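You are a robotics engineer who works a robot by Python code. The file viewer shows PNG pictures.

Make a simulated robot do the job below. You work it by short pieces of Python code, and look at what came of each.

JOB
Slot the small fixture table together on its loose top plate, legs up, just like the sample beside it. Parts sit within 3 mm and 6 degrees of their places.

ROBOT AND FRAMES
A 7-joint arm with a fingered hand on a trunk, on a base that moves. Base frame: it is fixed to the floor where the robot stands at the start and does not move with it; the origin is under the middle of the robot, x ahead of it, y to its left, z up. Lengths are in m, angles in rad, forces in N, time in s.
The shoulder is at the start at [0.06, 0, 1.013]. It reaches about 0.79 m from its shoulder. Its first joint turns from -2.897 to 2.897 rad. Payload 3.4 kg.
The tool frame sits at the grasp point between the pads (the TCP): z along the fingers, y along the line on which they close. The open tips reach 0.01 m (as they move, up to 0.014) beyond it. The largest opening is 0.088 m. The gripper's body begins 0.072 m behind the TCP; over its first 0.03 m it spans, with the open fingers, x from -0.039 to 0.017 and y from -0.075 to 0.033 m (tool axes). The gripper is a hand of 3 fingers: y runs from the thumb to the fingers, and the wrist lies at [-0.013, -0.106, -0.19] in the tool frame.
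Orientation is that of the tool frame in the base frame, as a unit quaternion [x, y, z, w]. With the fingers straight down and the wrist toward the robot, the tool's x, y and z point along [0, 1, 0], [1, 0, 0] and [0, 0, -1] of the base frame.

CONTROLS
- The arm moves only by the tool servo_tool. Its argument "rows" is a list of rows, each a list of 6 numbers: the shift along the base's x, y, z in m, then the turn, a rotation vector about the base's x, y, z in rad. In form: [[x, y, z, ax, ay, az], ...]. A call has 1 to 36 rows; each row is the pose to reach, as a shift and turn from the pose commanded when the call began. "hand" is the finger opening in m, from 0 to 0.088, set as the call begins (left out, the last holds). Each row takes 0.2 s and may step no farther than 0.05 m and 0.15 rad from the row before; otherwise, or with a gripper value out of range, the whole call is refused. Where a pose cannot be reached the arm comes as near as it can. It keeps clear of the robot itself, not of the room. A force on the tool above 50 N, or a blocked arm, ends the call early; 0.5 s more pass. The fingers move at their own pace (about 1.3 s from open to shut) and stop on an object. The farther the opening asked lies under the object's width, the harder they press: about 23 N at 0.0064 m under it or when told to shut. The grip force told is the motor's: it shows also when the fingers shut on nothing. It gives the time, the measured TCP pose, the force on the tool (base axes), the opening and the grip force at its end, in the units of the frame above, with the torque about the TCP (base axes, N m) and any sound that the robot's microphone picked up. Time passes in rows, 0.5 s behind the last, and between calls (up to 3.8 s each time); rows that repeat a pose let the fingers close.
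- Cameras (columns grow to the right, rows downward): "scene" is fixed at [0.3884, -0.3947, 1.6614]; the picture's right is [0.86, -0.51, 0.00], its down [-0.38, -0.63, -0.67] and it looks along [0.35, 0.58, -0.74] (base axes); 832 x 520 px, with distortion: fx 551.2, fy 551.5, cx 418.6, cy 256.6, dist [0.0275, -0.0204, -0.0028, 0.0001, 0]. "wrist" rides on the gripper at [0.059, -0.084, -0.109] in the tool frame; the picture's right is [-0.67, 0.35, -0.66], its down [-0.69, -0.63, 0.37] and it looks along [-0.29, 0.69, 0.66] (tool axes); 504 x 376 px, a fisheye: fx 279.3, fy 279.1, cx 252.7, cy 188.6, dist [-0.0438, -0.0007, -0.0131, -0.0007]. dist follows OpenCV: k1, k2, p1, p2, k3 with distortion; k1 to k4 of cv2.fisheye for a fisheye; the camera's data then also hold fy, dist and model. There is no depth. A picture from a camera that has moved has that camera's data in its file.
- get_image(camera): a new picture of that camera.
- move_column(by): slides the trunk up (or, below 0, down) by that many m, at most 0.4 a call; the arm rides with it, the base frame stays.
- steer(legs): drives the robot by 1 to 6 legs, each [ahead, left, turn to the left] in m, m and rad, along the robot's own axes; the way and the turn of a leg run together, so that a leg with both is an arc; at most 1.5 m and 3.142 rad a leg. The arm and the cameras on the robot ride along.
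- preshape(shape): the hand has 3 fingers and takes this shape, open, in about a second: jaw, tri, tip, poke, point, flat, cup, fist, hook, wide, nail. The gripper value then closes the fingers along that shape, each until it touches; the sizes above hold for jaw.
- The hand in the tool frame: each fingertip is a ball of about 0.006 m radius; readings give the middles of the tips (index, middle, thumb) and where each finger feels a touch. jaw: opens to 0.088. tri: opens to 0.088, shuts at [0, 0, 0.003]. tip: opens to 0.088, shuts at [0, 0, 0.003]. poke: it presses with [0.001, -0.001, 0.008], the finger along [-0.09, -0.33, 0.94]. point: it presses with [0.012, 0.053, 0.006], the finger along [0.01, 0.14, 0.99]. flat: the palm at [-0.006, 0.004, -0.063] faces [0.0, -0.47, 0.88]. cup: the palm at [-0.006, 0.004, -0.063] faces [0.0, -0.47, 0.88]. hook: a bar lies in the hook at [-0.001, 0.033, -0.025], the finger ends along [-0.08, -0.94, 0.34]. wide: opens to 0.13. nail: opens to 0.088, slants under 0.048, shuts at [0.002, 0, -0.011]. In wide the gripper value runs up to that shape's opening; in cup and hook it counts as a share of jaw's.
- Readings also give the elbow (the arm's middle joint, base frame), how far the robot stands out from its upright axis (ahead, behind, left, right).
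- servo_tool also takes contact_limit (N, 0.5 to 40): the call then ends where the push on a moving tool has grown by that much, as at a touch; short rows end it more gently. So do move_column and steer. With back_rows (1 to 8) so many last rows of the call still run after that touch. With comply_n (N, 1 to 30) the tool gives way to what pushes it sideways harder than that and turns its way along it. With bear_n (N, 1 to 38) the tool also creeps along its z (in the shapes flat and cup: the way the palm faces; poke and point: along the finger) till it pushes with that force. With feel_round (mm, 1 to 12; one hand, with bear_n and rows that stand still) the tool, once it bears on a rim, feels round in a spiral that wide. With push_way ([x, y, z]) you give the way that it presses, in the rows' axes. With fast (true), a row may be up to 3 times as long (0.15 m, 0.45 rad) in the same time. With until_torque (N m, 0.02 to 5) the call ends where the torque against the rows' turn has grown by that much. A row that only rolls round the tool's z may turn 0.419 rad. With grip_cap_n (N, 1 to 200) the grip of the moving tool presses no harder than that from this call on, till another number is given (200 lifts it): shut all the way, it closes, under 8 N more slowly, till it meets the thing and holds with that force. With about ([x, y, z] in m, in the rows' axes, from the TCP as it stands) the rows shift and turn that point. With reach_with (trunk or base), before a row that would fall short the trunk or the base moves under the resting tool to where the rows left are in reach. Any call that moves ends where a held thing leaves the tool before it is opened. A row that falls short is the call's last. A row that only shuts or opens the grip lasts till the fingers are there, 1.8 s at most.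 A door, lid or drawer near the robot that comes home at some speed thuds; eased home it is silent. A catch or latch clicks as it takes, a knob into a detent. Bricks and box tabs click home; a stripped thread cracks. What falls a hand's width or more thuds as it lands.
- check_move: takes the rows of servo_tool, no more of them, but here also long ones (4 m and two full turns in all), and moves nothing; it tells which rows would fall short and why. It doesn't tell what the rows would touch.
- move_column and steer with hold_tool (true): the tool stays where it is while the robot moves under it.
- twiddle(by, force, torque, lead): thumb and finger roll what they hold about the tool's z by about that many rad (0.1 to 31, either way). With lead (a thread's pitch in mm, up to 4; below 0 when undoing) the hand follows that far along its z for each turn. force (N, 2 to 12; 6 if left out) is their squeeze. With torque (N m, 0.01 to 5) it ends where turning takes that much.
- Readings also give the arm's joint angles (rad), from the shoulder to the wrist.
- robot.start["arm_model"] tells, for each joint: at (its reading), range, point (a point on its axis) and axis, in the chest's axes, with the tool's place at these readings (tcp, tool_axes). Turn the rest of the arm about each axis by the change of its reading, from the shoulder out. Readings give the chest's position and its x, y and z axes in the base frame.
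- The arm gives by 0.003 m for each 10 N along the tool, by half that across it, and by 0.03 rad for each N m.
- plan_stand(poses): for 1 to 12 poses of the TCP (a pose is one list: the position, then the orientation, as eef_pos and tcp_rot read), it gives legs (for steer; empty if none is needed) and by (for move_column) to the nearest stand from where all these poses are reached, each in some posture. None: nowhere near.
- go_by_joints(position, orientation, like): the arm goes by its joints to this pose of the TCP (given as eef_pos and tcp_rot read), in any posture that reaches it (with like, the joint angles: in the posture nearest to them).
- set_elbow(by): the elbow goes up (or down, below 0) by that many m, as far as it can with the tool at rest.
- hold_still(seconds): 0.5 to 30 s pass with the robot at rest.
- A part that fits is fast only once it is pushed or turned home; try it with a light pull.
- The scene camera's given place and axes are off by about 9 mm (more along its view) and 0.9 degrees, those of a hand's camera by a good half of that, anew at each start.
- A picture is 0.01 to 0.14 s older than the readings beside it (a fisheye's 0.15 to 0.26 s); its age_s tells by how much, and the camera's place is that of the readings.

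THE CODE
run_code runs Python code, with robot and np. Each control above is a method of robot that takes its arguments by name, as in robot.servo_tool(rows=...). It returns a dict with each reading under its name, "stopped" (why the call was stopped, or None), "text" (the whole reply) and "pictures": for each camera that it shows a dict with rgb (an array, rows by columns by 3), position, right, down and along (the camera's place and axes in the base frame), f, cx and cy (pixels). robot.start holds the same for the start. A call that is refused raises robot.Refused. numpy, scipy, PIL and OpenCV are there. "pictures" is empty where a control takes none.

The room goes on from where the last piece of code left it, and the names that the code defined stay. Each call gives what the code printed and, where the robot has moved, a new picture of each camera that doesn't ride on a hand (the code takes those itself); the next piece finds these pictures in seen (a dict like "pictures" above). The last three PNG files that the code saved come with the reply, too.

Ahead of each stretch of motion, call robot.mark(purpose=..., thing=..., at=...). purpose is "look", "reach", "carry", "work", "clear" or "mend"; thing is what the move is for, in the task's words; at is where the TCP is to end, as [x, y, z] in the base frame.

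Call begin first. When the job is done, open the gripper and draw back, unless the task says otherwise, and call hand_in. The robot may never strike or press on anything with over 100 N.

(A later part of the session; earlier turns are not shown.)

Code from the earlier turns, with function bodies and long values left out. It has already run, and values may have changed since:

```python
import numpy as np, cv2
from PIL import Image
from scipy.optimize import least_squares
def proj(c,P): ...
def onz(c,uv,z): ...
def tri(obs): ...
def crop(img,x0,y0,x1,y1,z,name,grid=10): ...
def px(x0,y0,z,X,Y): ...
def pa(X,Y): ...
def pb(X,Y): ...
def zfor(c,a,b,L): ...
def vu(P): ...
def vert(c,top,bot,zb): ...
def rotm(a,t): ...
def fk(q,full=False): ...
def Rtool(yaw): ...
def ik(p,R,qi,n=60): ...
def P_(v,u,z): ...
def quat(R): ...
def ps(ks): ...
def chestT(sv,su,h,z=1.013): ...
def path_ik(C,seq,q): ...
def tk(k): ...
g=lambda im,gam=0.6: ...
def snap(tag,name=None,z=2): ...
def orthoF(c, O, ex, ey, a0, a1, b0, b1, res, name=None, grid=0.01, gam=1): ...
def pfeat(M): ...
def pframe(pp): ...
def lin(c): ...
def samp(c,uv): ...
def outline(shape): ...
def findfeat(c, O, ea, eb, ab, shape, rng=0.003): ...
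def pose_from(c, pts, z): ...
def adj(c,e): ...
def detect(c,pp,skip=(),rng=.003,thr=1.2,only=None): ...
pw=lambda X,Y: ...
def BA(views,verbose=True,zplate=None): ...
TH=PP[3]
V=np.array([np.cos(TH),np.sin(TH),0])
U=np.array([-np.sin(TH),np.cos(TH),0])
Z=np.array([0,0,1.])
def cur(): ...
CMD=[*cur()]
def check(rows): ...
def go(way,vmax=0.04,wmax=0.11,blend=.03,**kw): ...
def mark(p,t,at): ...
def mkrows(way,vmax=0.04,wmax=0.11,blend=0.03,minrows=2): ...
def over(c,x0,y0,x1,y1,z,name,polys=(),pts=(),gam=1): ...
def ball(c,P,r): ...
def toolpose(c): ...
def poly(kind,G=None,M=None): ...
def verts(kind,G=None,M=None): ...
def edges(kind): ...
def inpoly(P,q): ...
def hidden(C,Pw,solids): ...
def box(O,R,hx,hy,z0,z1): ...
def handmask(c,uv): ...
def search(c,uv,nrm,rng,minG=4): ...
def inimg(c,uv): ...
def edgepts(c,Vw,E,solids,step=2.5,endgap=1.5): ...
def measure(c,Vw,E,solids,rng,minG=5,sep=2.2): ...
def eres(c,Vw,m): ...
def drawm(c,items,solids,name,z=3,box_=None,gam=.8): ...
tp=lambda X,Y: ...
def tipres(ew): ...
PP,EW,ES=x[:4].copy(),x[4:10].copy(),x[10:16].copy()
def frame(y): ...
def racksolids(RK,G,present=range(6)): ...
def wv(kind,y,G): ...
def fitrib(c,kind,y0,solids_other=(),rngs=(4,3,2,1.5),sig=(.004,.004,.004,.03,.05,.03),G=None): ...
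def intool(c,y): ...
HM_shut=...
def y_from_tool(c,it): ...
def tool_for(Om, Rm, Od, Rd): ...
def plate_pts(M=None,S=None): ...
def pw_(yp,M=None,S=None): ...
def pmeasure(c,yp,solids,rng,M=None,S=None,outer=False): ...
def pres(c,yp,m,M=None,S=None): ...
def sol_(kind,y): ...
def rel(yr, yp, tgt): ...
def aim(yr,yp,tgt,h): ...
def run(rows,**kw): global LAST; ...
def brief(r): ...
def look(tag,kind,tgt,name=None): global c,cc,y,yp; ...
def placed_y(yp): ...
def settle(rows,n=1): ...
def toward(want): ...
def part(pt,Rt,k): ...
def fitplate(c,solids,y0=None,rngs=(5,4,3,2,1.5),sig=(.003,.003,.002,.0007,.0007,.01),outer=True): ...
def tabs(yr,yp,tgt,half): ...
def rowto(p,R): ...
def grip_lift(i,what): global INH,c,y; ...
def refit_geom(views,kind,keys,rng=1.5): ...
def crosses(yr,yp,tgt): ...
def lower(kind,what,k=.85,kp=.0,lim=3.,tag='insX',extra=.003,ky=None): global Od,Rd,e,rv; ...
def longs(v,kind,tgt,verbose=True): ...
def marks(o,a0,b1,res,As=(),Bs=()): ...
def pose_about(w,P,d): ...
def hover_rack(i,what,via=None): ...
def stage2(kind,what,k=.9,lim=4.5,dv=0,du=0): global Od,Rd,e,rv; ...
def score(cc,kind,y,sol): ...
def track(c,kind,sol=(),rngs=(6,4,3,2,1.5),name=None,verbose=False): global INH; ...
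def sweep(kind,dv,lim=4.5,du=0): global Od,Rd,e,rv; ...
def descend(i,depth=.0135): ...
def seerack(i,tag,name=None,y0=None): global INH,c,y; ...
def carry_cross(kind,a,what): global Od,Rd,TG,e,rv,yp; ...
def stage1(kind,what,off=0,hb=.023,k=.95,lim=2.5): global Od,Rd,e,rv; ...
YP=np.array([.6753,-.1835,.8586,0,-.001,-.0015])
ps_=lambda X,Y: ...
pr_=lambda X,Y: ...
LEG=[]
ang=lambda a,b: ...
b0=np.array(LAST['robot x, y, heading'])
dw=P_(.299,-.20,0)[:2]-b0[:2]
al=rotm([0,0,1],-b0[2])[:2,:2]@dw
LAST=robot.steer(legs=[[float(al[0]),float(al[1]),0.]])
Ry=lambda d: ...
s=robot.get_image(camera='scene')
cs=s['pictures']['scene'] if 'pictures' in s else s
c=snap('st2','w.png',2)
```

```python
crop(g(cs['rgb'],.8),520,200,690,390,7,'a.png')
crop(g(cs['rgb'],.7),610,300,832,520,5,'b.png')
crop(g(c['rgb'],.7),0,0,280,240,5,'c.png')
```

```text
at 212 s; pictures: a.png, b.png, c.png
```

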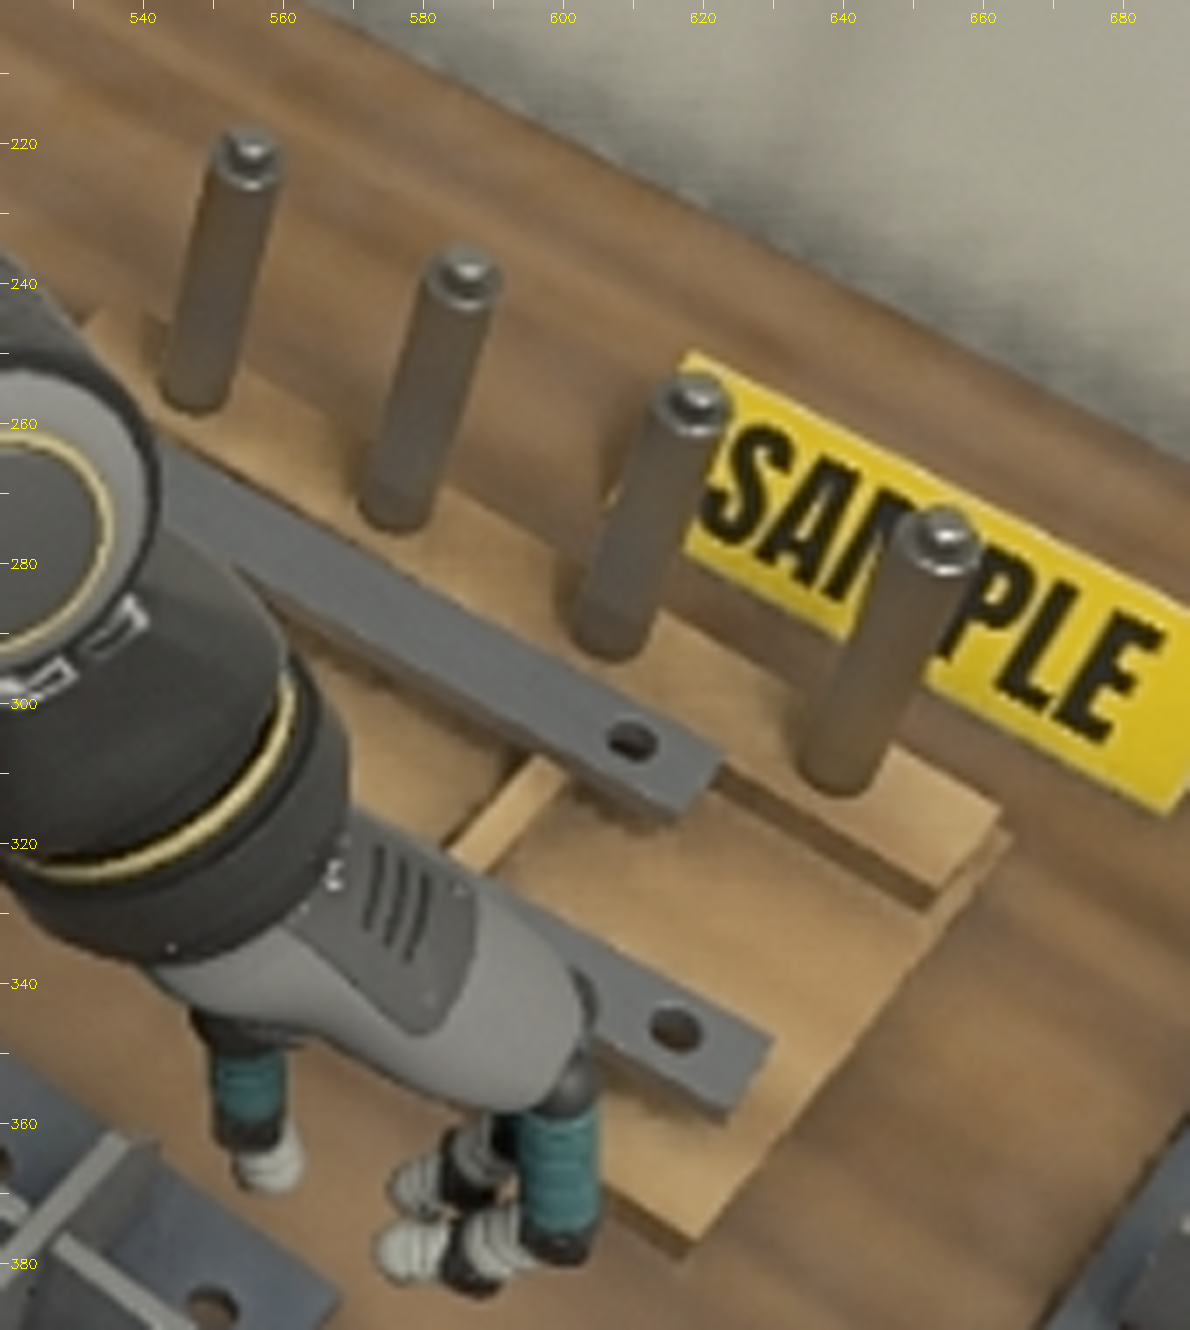

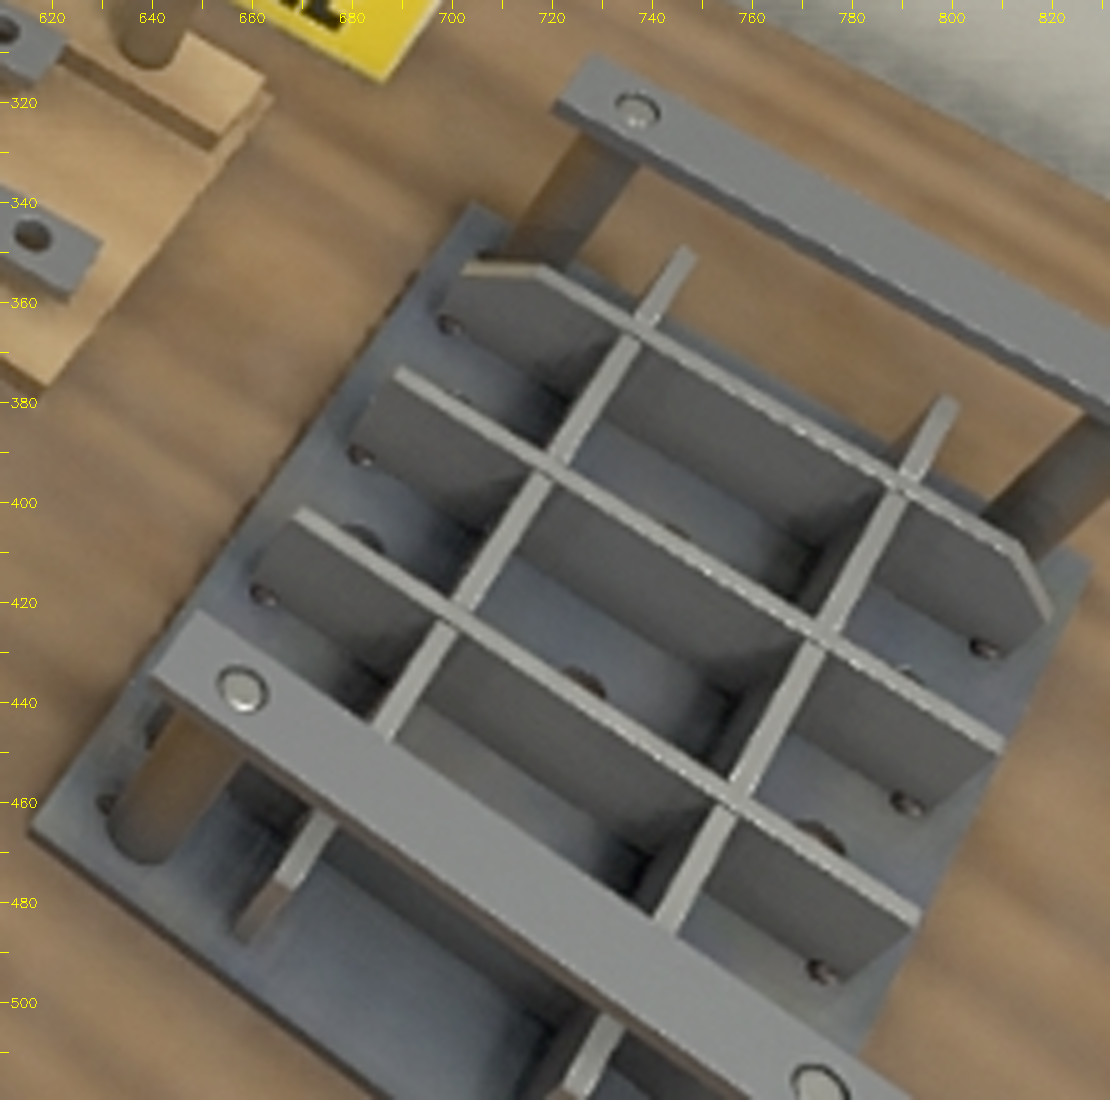

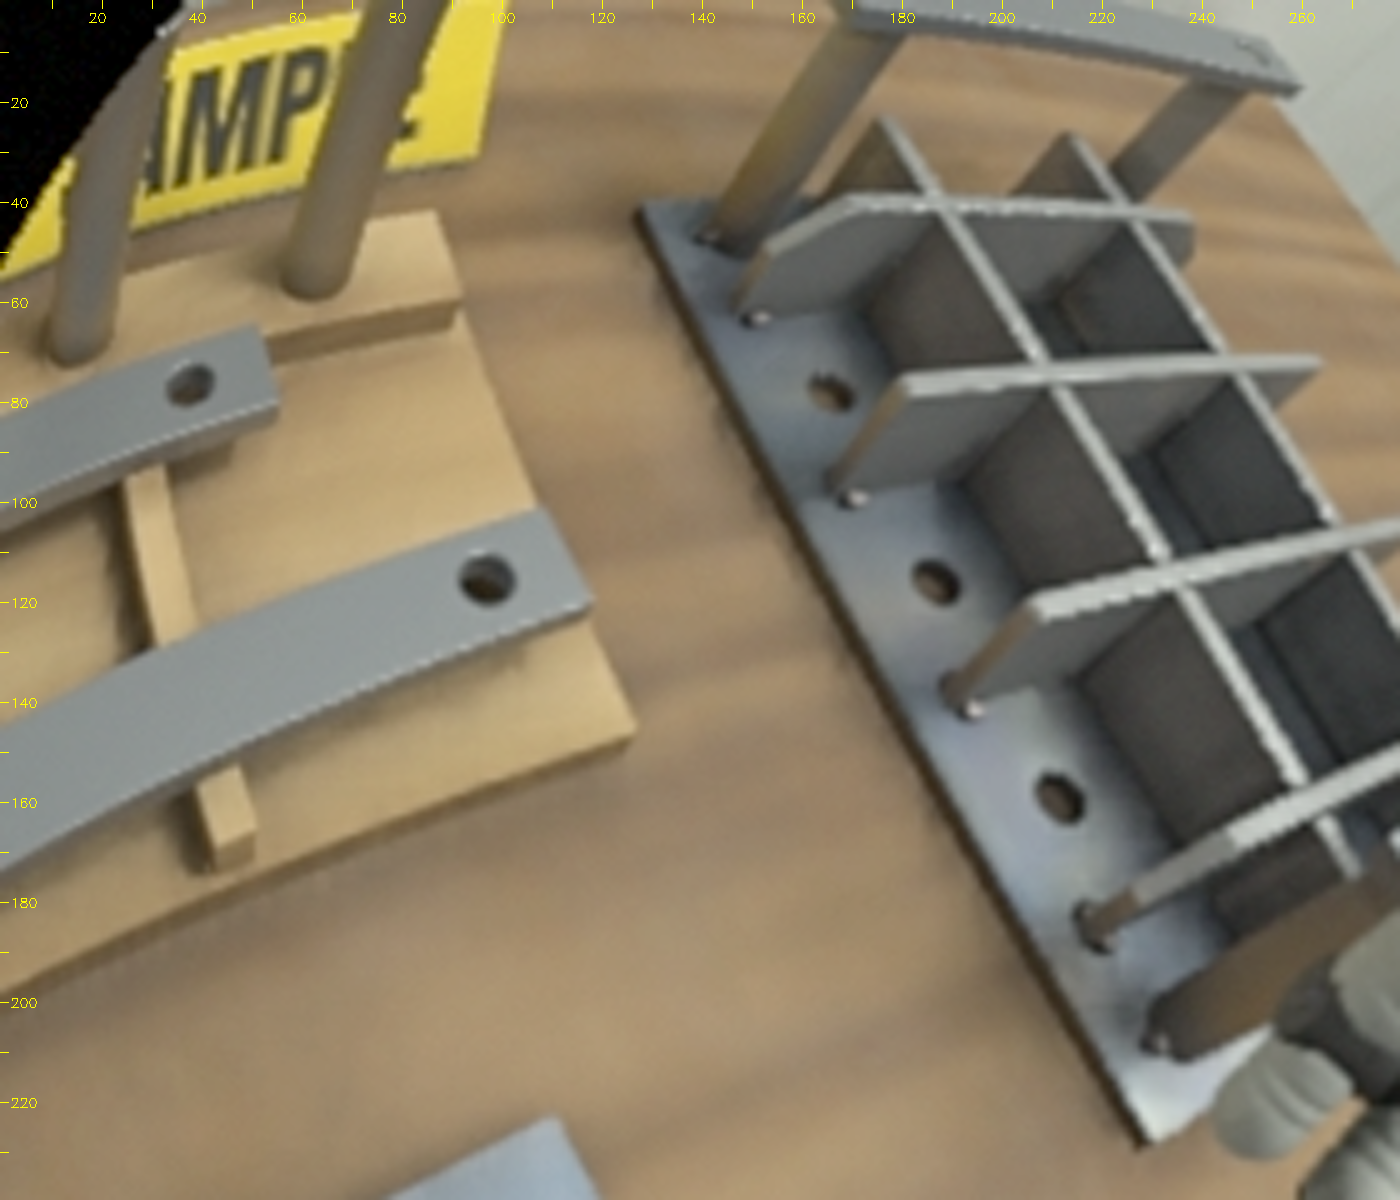

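```python
cc=adj(c,EW); cc['mask']=HM_shut
sol=[sol_(k,y) for k,y in placed_y(YP)]
y,sd,m,med=fitplate(cc,sol,YP,rngs=(8,6,5,4,3,2,1.5),sig=(.006,.006,.002,.0007,.0007,.02))
print(np.round(y,4),np.round(sd,4),med,len(m['idx']), YP)
Pw=pw_(y)[0]
over(cc,0,0,260,376,4,'a.png',pts=[Pw[m['idx']]]+[np.array([P_(*L[:2],0.877) for L in LEG])],gam=.8)
# legs' feet
for uv in [(16,66.5),(63,53.5)]:
    print(vu(onz(cc,uv,0.877)[0]))
for uv in [(37.5,76.3),(97,115.5)]:
    print(vu(onz(cc,uv,0.884)[0]))
for yp,yd in[(0,40),(15,40),(-30,-90)]:
    rows=[rowto(P_(.976,-.344,.995),Ry(yp)),rowto(P_(.976,-.344,.942),Ry(yp)),rowto(P_(.976,-.344,.995),Ry(yp)),rowto(P_(.8,-.33,.995),Ry((yp+yd)/2)),rowto(P_(.601,-.312,.995),Ry(yd)),rowto(P_(.601,-.312,.92),Ry(yd))]
    print(yp,yd); check(rows)
```

```text
[ 0.6757 -0.1819  0.8591 -0.     -0.001  -0.002 ] [0.0001 0.0001 0.0004 0.0007 0.0007 0.0015] 0.05545188976236483 121 [ 0.6753 -0.1835  0.8586  0.     -0.001  -0.0015]
[ 0.975  -0.2783  0.877 ]
[ 0.976 -0.343  0.877]
[ 0.9421 -0.3031  0.884 ]
[ 0.8719 -0.3552  0.884 ]
0 40
check: every row is in reach | fingertips at the last pose, as now bent (base frame): [[0.666, -0.129, 0.917], [0.679, -0.138, 0.917], [0.654, -0.156, 0.917]]
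15 40
check: every row is in reach | fingertips at the last pose, as now bent (base frame): [[0.666, -0.129, 0.917], [0.679, -0.138, 0.917], [0.654, -0.156, 0.917]]
-30 -90
check: every row is in reach | fingertips at the last pose, as now bent (base frame): [[0.672, -0.155, 0.917], [0.657, -0.16, 0.917], [0.659, -0.129, 0.917]]
at 212 s; pictures: scene, a.png
```

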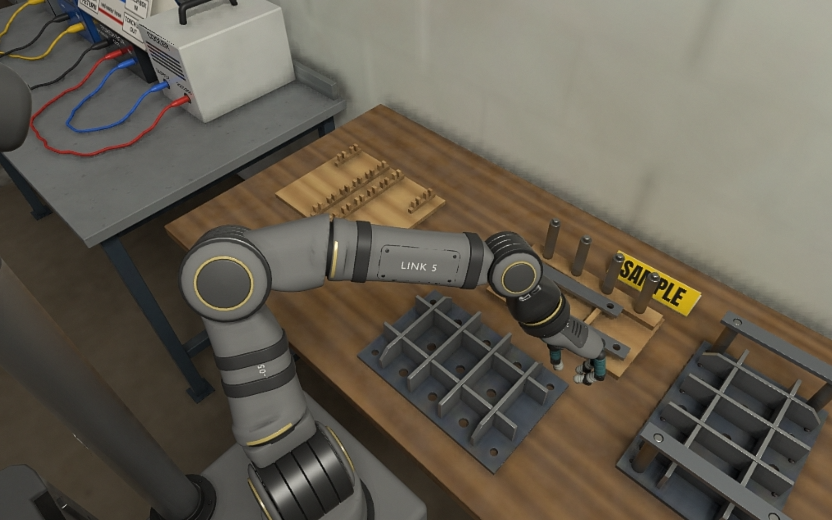

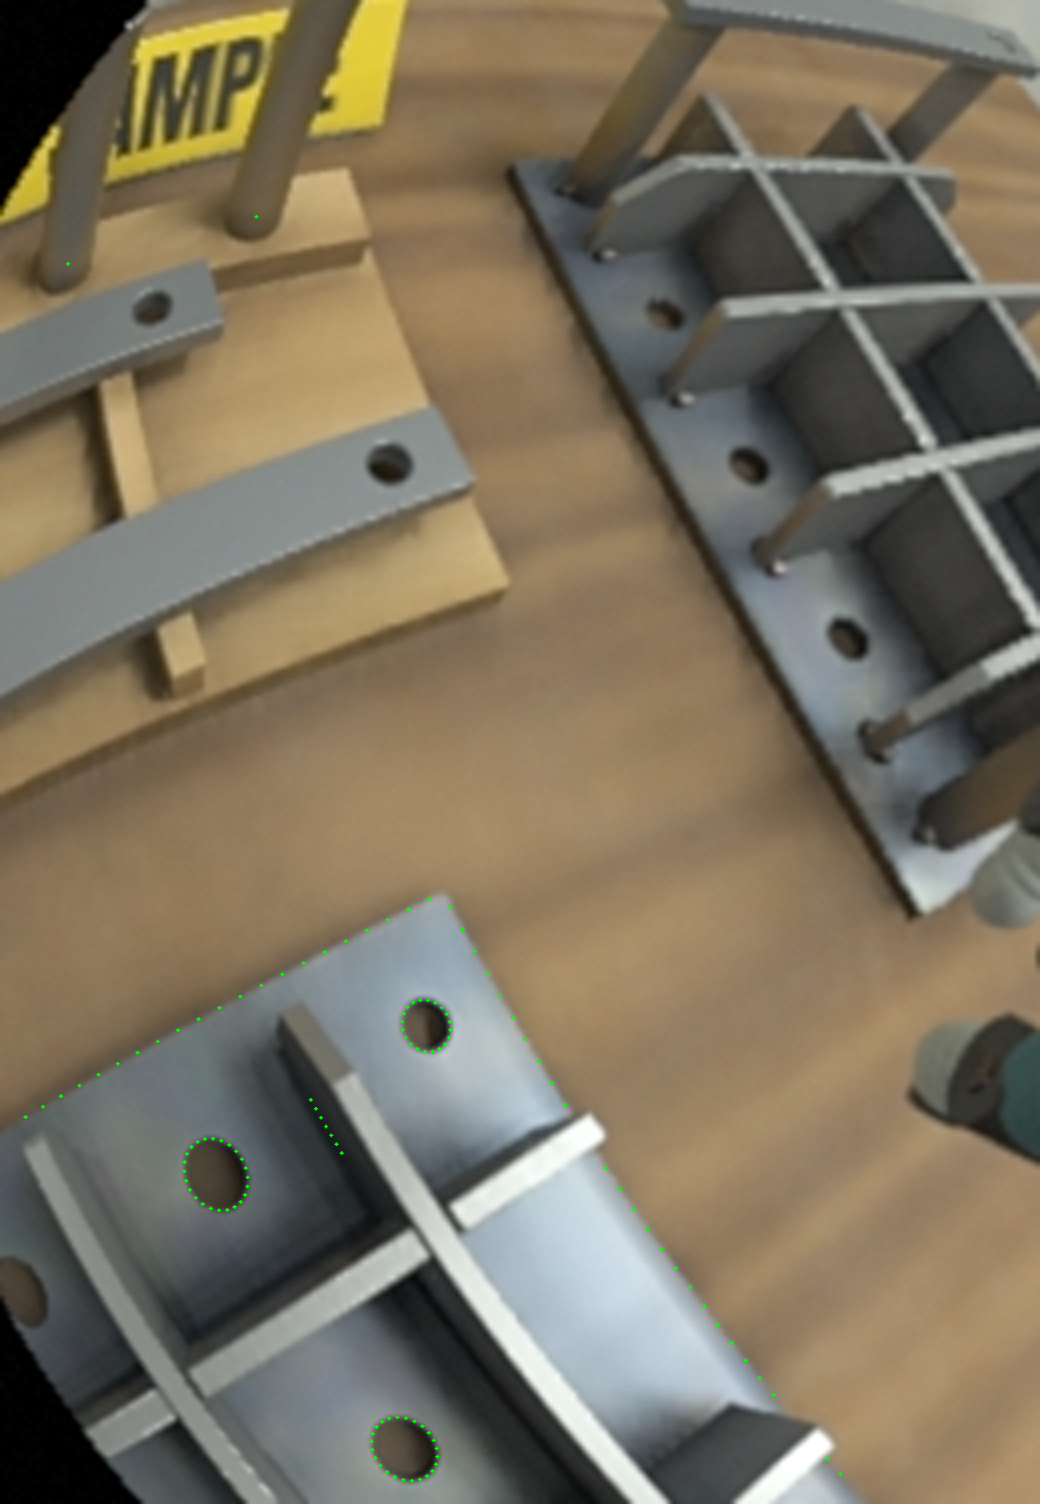

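```python
YP2=y.copy()
def legtool(v,u,z,yaw,off=(-0.002,0.0)):
    R=Ry(yaw); return P_(v,u,z)-R[:,0]*off[0]-R[:,1]*off[1],R
p,R=legtool(.976,-.343,.992,10)
mark('reach','first leg',legtool(.976,-.343,.942,10)[0])
rows=settle(mkrows([(P_(.93,-.343,1.0),Ry(0)),(p,R)],vmax=.04,wmax=.13),2)
print(len(rows)); r=run(rows,hand=.034)
c=snap('leg4_hover','w.png',2); print(r['text'])
```

```text
15
t 216.2 stop:  | vuz [ 0.9775 -0.3404  0.9916] cmd [ 0.9757 -0.341   0.992 ] F [ 0.3 -0.8  0.5] mean T [ 0.01 -0.    0.01] open 0.0326 grip 0.1 q [0.592, 1.086, 0.93, 0.536, -0.579, 1.094, -0.363]
time: 216.2
eef_pos: [1.0326, -0.0716, 0.9916]
tcp_rot: [0.536, 0.844, -0.001, 0.0]
force: [-0.6, -0.1, -0.3]
mean force: [0.45, -0.66, 0.47]
wrist_torque: [0.01, 0.0, 0.01]
opening: 0.0326
grasp_force: 0.1
shape: jaw
fingertips: [[0.0051, 0.0234, 0.0028], [-0.0103, 0.0225, 0.0027], [-0.0001, -0.0244, 0.0027]]
joint angles: [0.592, 1.086, 0.93, 0.536, -0.579, 1.094, -0.363]
elbow: [0.6358, -0.1408, 1.1176]
joints allow a turn about the tool's z of: [1.047, 0.0]
trunk travel left (down, up): [-0.487, 0.103]
robot x, y, heading: [0.3398, -0.1092, 0.289]
stands out: [0.729, 0.275, 0.279, 0.275]
chest position: [0.3432, -0.112, 1.0136]
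chest axes: [[0.9601, 0.2796, -0.0001], [-0.2796, 0.9601, -0.0001], [0.0001, 0.0002, 1.0]]
at 216 s; pictures: scene, w.png
```

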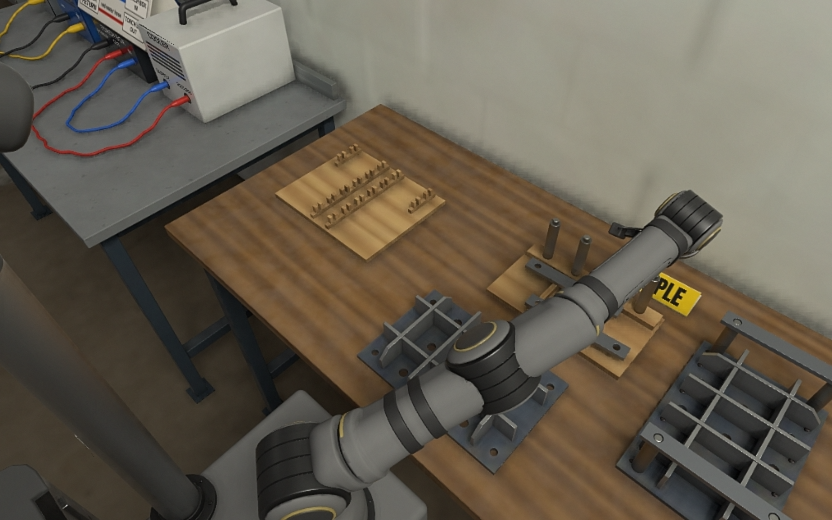

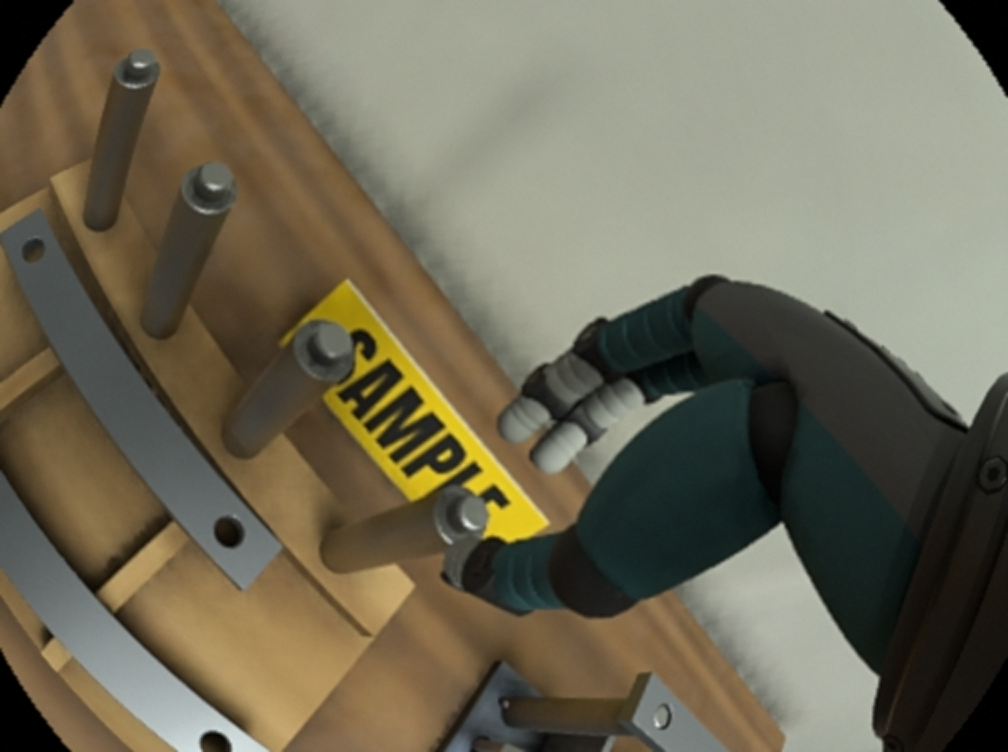

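```python
LG=dict(R=.0093,L=.086,r=.0055,h=.0074,ch=.001,hb=.007)
def legaxis(x): # x=[v,u,z of the lower shoulder, slope v, slope u]
    a=V*x[3]+U*x[4]+Z; return P_(*x[:3]),a/np.linalg.norm(a)
def legpts(C,x,S=None,parts=('sil','low','top','pin')):
    S=S or LG; O,a=legaxis(x); d=C-O; h=d@a; e1=d-h*a; D=np.linalg.norm(e1); e1/=D; e2=np.cross(a,e1); P=[];T=[];K=[]
    def ring(k,z,r,ts):
        P.append(O+z*a+r*(np.cos(ts)[:,None]*e1+np.sin(ts)[:,None]*e2)); T.append(-np.sin(ts)[:,None]*e1+np.cos(ts)[:,None]*e2); K.extend([k]*len(ts))
    def sil(k,zs,r):
        t=np.arccos(r/D)
        for s in(1,-1): P.append(O+zs[:,None]*a+r*(np.cos(t)*e1+s*np.sin(t)*e2)); T.append(np.tile(s*a,(len(zs),1))); K.extend([k]*len(zs))
    if 'sil' in parts: sil('sil',np.linspace(.03,.96,26)*S['L'],S['R'])
    if 'low' in parts: ring('low',0,S['R'],np.linspace(-1.35,1.35,17))
    if 'top' in parts: ring('top',S['L'],S['R'],np.linspace(-2.1,2.1,25))
    if 'pin' in parts:
        ring('pinb',S['L'],S['r'],np.linspace(-1.2,1.2,9)); sil('pins',S['L']+np.linspace(.25,.7,3)*S['h'],S['r']); ring('pint',S['L']+S['h'],S['r']-S['ch'],np.linspace(-np.pi,np.pi,16,endpoint=False))
    if 'bpin' in parts: ring('bpin',-S['hb']+S['ch'],S['r'],np.linspace(-1.2,1.2,11))
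    return np.concatenate(P),np.concatenate(T),np.array(K)
def gmeasure(c,Pw,Tw,rng,minG=4,ok=None):
    uv=proj(c,Pw); tg=proj(c,Pw+Tw*1e-4)-uv; tg/=np.linalg.norm(tg,axis=1,keepdims=True); n=np.c_[-tg[:,1],tg[:,0]]
    o=inimg(c,uv); 
    if ok is not None: o&=ok
    idx=np.where(o)[0]
    if len(idx)==0: return dict(idx=idx,obs=np.zeros((0,2)),n=np.zeros((0,2)),w=np.zeros(0))
    off,Gm=search(c,uv[idx],n[idx],rng); k=Gm>minG
    return dict(idx=idx[k],obs=(uv[idx]+off[:,None]*n[idx])[k],n=n[idx][k],w=np.minimum(1,Gm[k]/15))
def gres(c,Pw,m): return ((proj(c,Pw[m['idx']])-m['obs'])*m['n']).sum(1)*m['w'] if len(m['idx']) else np.zeros(0)
c4=adj(c,EW); c4['mask']=[[(221,272),(250,266),(290,262),(320,306),(260,310),(221,290)]]
XL=[np.array([L[0],L[1]+.001,.877,0,0]) for L in LEG]
over(c4,20,10,270,310,4,'a.png',pts=[legpts(c4['position'],x)[0] for x in XL],gam=.8)
crop(g(c['rgb'],.8),135,150,195,210,14,'b.png')
crop(g(c['rgb'],.8),150,225,270,305,9,'c.png')
```

```text
at 216 s; pictures: a.png, b.png, c.png
```

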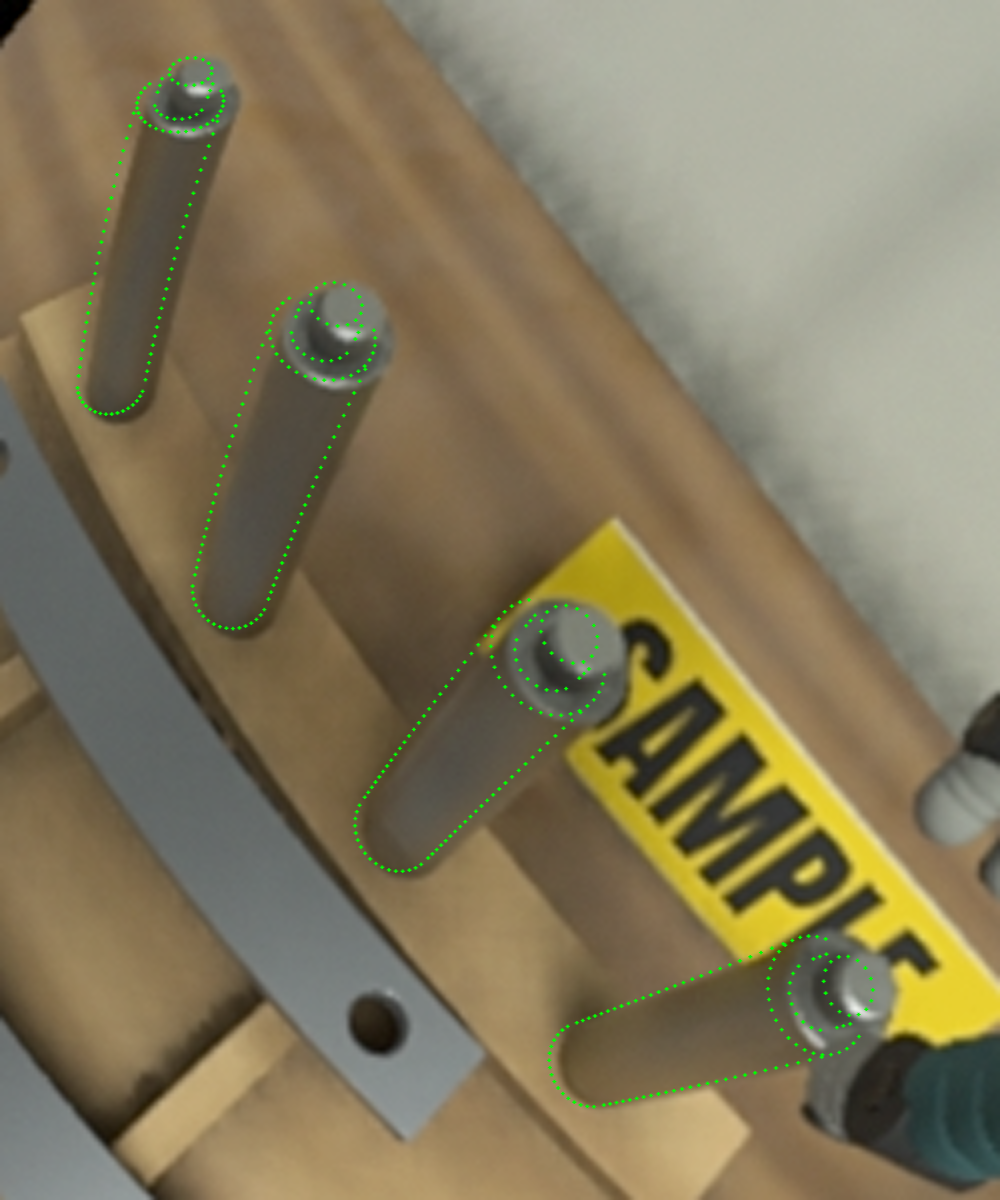

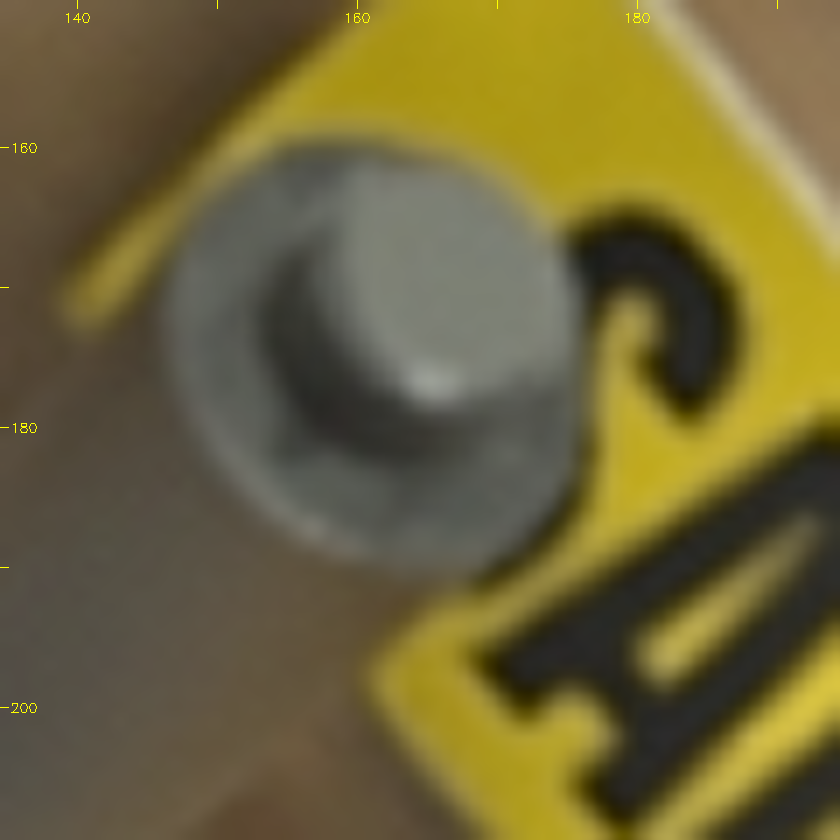

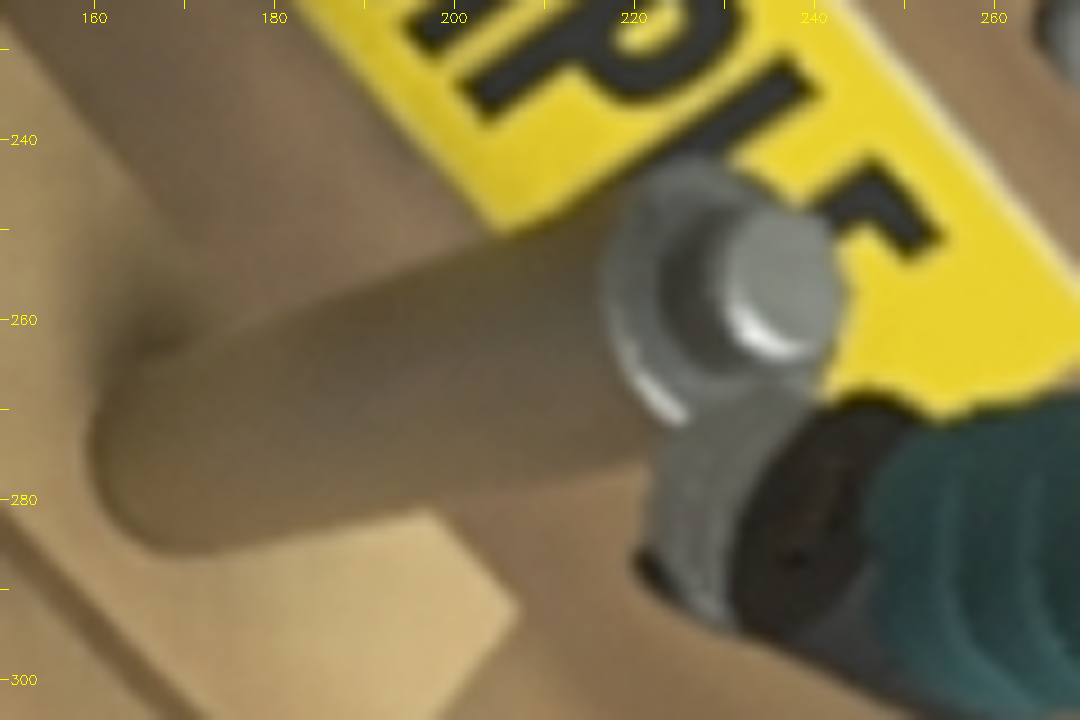

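```python
def unpack(q):
    S=dict(LG,R=q[9],L=q[10],r=q[11],h=q[12]); return [np.array([q[2*i],q[2*i+1],q[8],q[13],q[14]]) for i in range(4)],S
q0=np.r_[np.concatenate([[L[0]+.003,L[1]-.001] for L in LEG]),.877,.0093,.086,.0055,.0074,0,0]; q=q0.copy()
sig=np.r_[[.005]*8,.0003,.001,.003,.001,.002,.005,.005]
for rng in(4,3,2,1.5,1.5):
    X,S=unpack(q); ms=[]
    for x in X:
        P,T,Kk=legpts(c4['position'],x,S); ms.append(gmeasure(c4,P,T,rng,3,ok=Kk!='pint'))
    def f(q):
        X,S=unpack(q); return np.r_[np.concatenate([gres(c4,legpts(c4['position'],x,S)[0],m) for x,m in zip(X,ms)])/.3,(q-q0)/sig]
    s=least_squares(f,q,x_scale=.001,loss='soft_l1'); q=s.x
print(np.round(q,4),np.median(np.abs(s.fun))*.3); X,S=unpack(q)
for x in X: print(x[:2]+x[3:]*.064)
over(c4,20,10,270,310,4,'a.png',pts=[legpts(c4['position'],x,S)[0] for x in X],gam=.8)
for z in(.880,.884,.888):
    a,b=onz(c4,[(16.3,124.5),(114.2,265.4)],z); print(z,vu(a),vu(b),np.linalg.norm(a-b))
print(vu(toolpose(c4)[0]),vu(CMD[0]),vu(c['p']), vu(toolpose(c)[0]))
```

```text
[ 0.9775 -0.1526  0.9775 -0.2164  0.9774 -0.2804  0.9774 -0.3444  0.877   0.0098  0.0879  0.0055  0.0074  0.0005 -0.001 ] 0.1409938101873879
[ 0.9775 -0.1526]
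[ 0.9775 -0.2164]
[ 0.9774 -0.2805]
[ 0.9774 -0.3445]
0.88 [ 0.937  -0.1538  0.88  ] [ 0.9445 -0.3058  0.88  ] 0.15216580174456004
0.884 [ 0.9361 -0.1564  0.884 ] [ 0.9434 -0.3056  0.884 ] 0.14937173117314795
0.888 [ 0.9351 -0.159   0.888 ] [ 0.9422 -0.3054  0.888 ] 0.14657766060173577
[ 0.9771 -0.3373  0.9885] [ 0.9757 -0.341   0.992 ] [ 0.9775 -0.3404  0.9916] [ 0.9768 -0.3411  0.9914]
at 216 s; pictures: a.png
```

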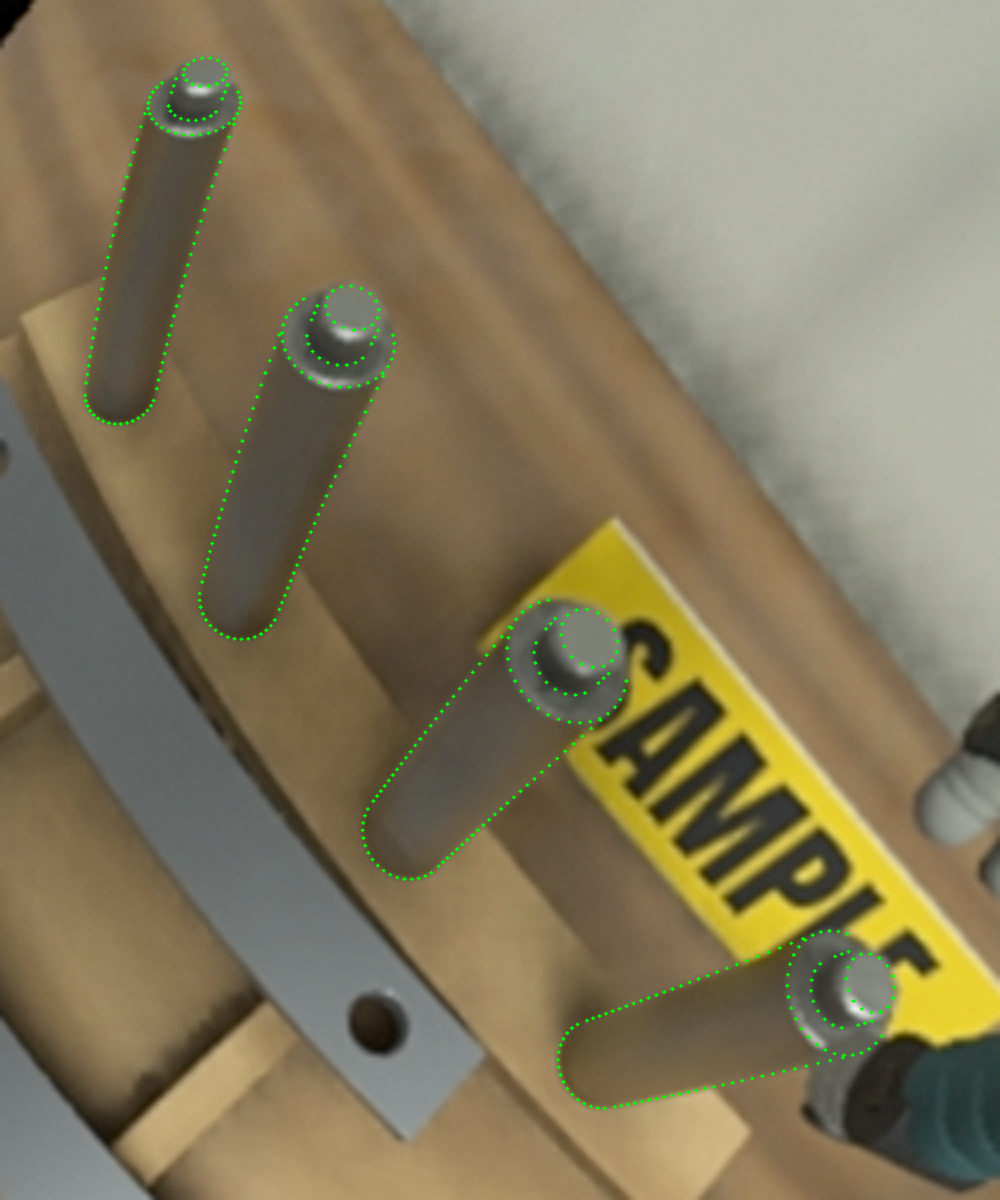

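```python
LG.update(R=q[9],L=q[10],r=q[11],h=q[12]); XL=[x.copy() for x in X]
OFF=np.array([-.0024,.0004])
def rawtool(c): return toolpose(c)
pt,Rt=toolpose(c)
want=P_(*XL[3][:2],.942)-Rt[:,0]*OFF[0]-Rt[:,1]*OFF[1]
d=want-pt; print(vu(d))
rows=settle(mkrows([(CMD[0]+d*[1,1,.3],CMD[1]),(CMD[0]+d,CMD[1])],vmax=.015),2); print(len(rows))
r=run(rows); c=snap('leg4_at','w.png',2); print(r['text'])
```

```text
[-0.0002 -0.001  -0.0493]
8
t 218.0 stop:  | vuz [ 0.977  -0.3435  0.9429] cmd [ 0.9754 -0.3421  0.9427] F [-0.  -0.  -0.3] mean T [0.01 0.02 0.04] open 0.0326 grip 0.0 q [0.674, 1.087, 0.909, 0.744, -0.572, 0.929, -0.337]
time: 218.0
eef_pos: [1.0329, -0.0747, 0.9429]
tcp_rot: [0.536, 0.844, -0.001, 0.0]
force: [0.4, -0.7, 0.5]
mean force: [0.0, -0.05, -0.29]
wrist_torque: [0.01, 0.02, 0.04]
opening: 0.0326
grasp_force: 0.0
shape: jaw
fingertips: [[0.0051, 0.0234, 0.0028], [-0.0103, 0.0225, 0.0027], [-0.0001, -0.0244, 0.0027]]
joint angles: [0.674, 1.087, 0.909, 0.744, -0.572, 0.929, -0.337]
elbow: [0.6326, -0.1604, 1.1183]
joints allow a turn about the tool's z of: [1.222, -0.175]
trunk travel left (down, up): [-0.487, 0.103]
robot x, y, heading: [0.3398, -0.1092, 0.289]
stands out: [0.729, 0.275, 0.279, 0.275]
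chest position: [0.3432, -0.1121, 1.0136]
chest axes: [[0.9601, 0.2796, -0.0001], [-0.2796, 0.9601, -0.0001], [0.0001, 0.0001, 1.0]]
at 218 s; pictures: scene, w.png
```

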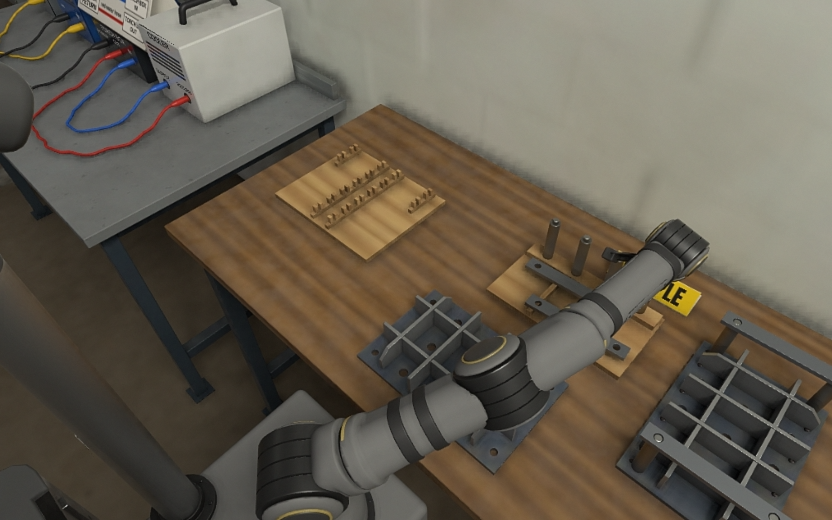

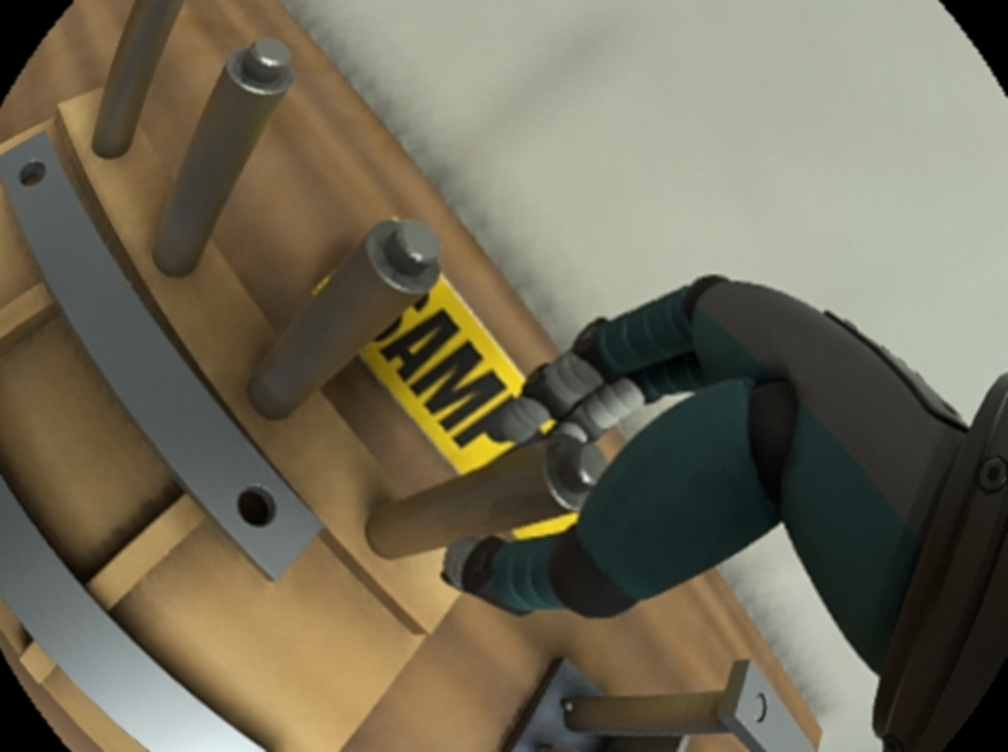

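```python
HM_thumb33=[[(219,274),(226,266),(245,265),(254,269),(286,264),(288,248),(305,222),(340,200),(380,185),(504,185),(504,376),(440,376),(320,310),(260,310),(219,293)]]
def fitleg(c,x0,sig=(.004,.004,.004,.02,.02),rngs=(4,3,2,1.5,1.5),parts=('sil','low','top','pin'),S=None,extra=None,skip=('pint',),minG=3):
    x0=np.array(x0,float); x=x0.copy(); C=c['position']
    for rng in rngs:
        P,T,Kk=legpts(C,x,S,parts); m=gmeasure(c,P,T,rng,minG,ok=~np.isin(Kk,skip))
        f=lambda x:np.r_[gres(c,legpts(C,x,S,parts)[0],m)/.3,(x-x0)/sig,extra(x) if extra else []]
        n=len(m['idx'])
        def loss(z):
            k=np.arange(len(z))<n; return np.array([np.where(k,np.log1p(z),z),np.where(k,1/(1+z),1),np.where(k,-1/(1+z)**2,0)])
        s=least_squares(f,x,x_scale=.001,loss=loss); x=s.x
    return x,np.sqrt(np.diag(np.linalg.inv(s.jac.T@s.jac))),m,np.median(np.abs(s.fun[:n]))*.3
def legintool(c,x):
    pt,Rt=toolpose(c); O,a=legaxis(x); o=Rt.T@(O-pt); al=Rt.T@a; g0=o-al*o[2]/al[2]; return np.r_[g0[:2],o[2],-al[0]/1,-al[1]/1]   # axis at tool z=0, foot z, foot-ward slopes
c5=adj(c,EW); c5['mask']=HM_thumb33
out=[]
for i in(1,2,3):
    x,sd,m,med=fitleg(c5,XL[i]); out.append(x); print(i,np.round(x,4),np.round(sd,4),len(m['idx']),round(med,2))
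print(np.round(legintool(c,x),4), vu(toolpose(c)[0]))
x,sd,m,med=fitleg(c5,XL[3],sig=(.004,.004,.004,.001,.001)); print(np.round(x,4),np.round(legintool(c,x),4))
over(c5,20,10,320,310,4,'a.png',pts=[legpts(c5['position'],x)[0] for x in out],gam=.8)
```

```text
1 [ 0.977  -0.2145  0.8763  0.0036  0.0008] [0.0002 0.0002 0.0004 0.0025 0.0024] 109 0.11
2 [ 0.9761 -0.2788  0.8783 -0.0075 -0.0046] [0.0002 0.0001 0.0004 0.0023 0.0011] 107 0.14
3 [ 0.9769 -0.3428  0.8762  0.0073 -0.0079] [0.0002 0.0001 0.0004 0.0028 0.0018] 88 0.16
[-0.0015  0.0001  0.0669  0.0065 -0.0028] [ 0.977  -0.3419  0.9431]
[ 0.9767 -0.3428  0.8766  0.0007 -0.0014] [-0.001  -0.0004  0.0665 -0.001   0.0026]
at 218 s; pictures: a.png
```

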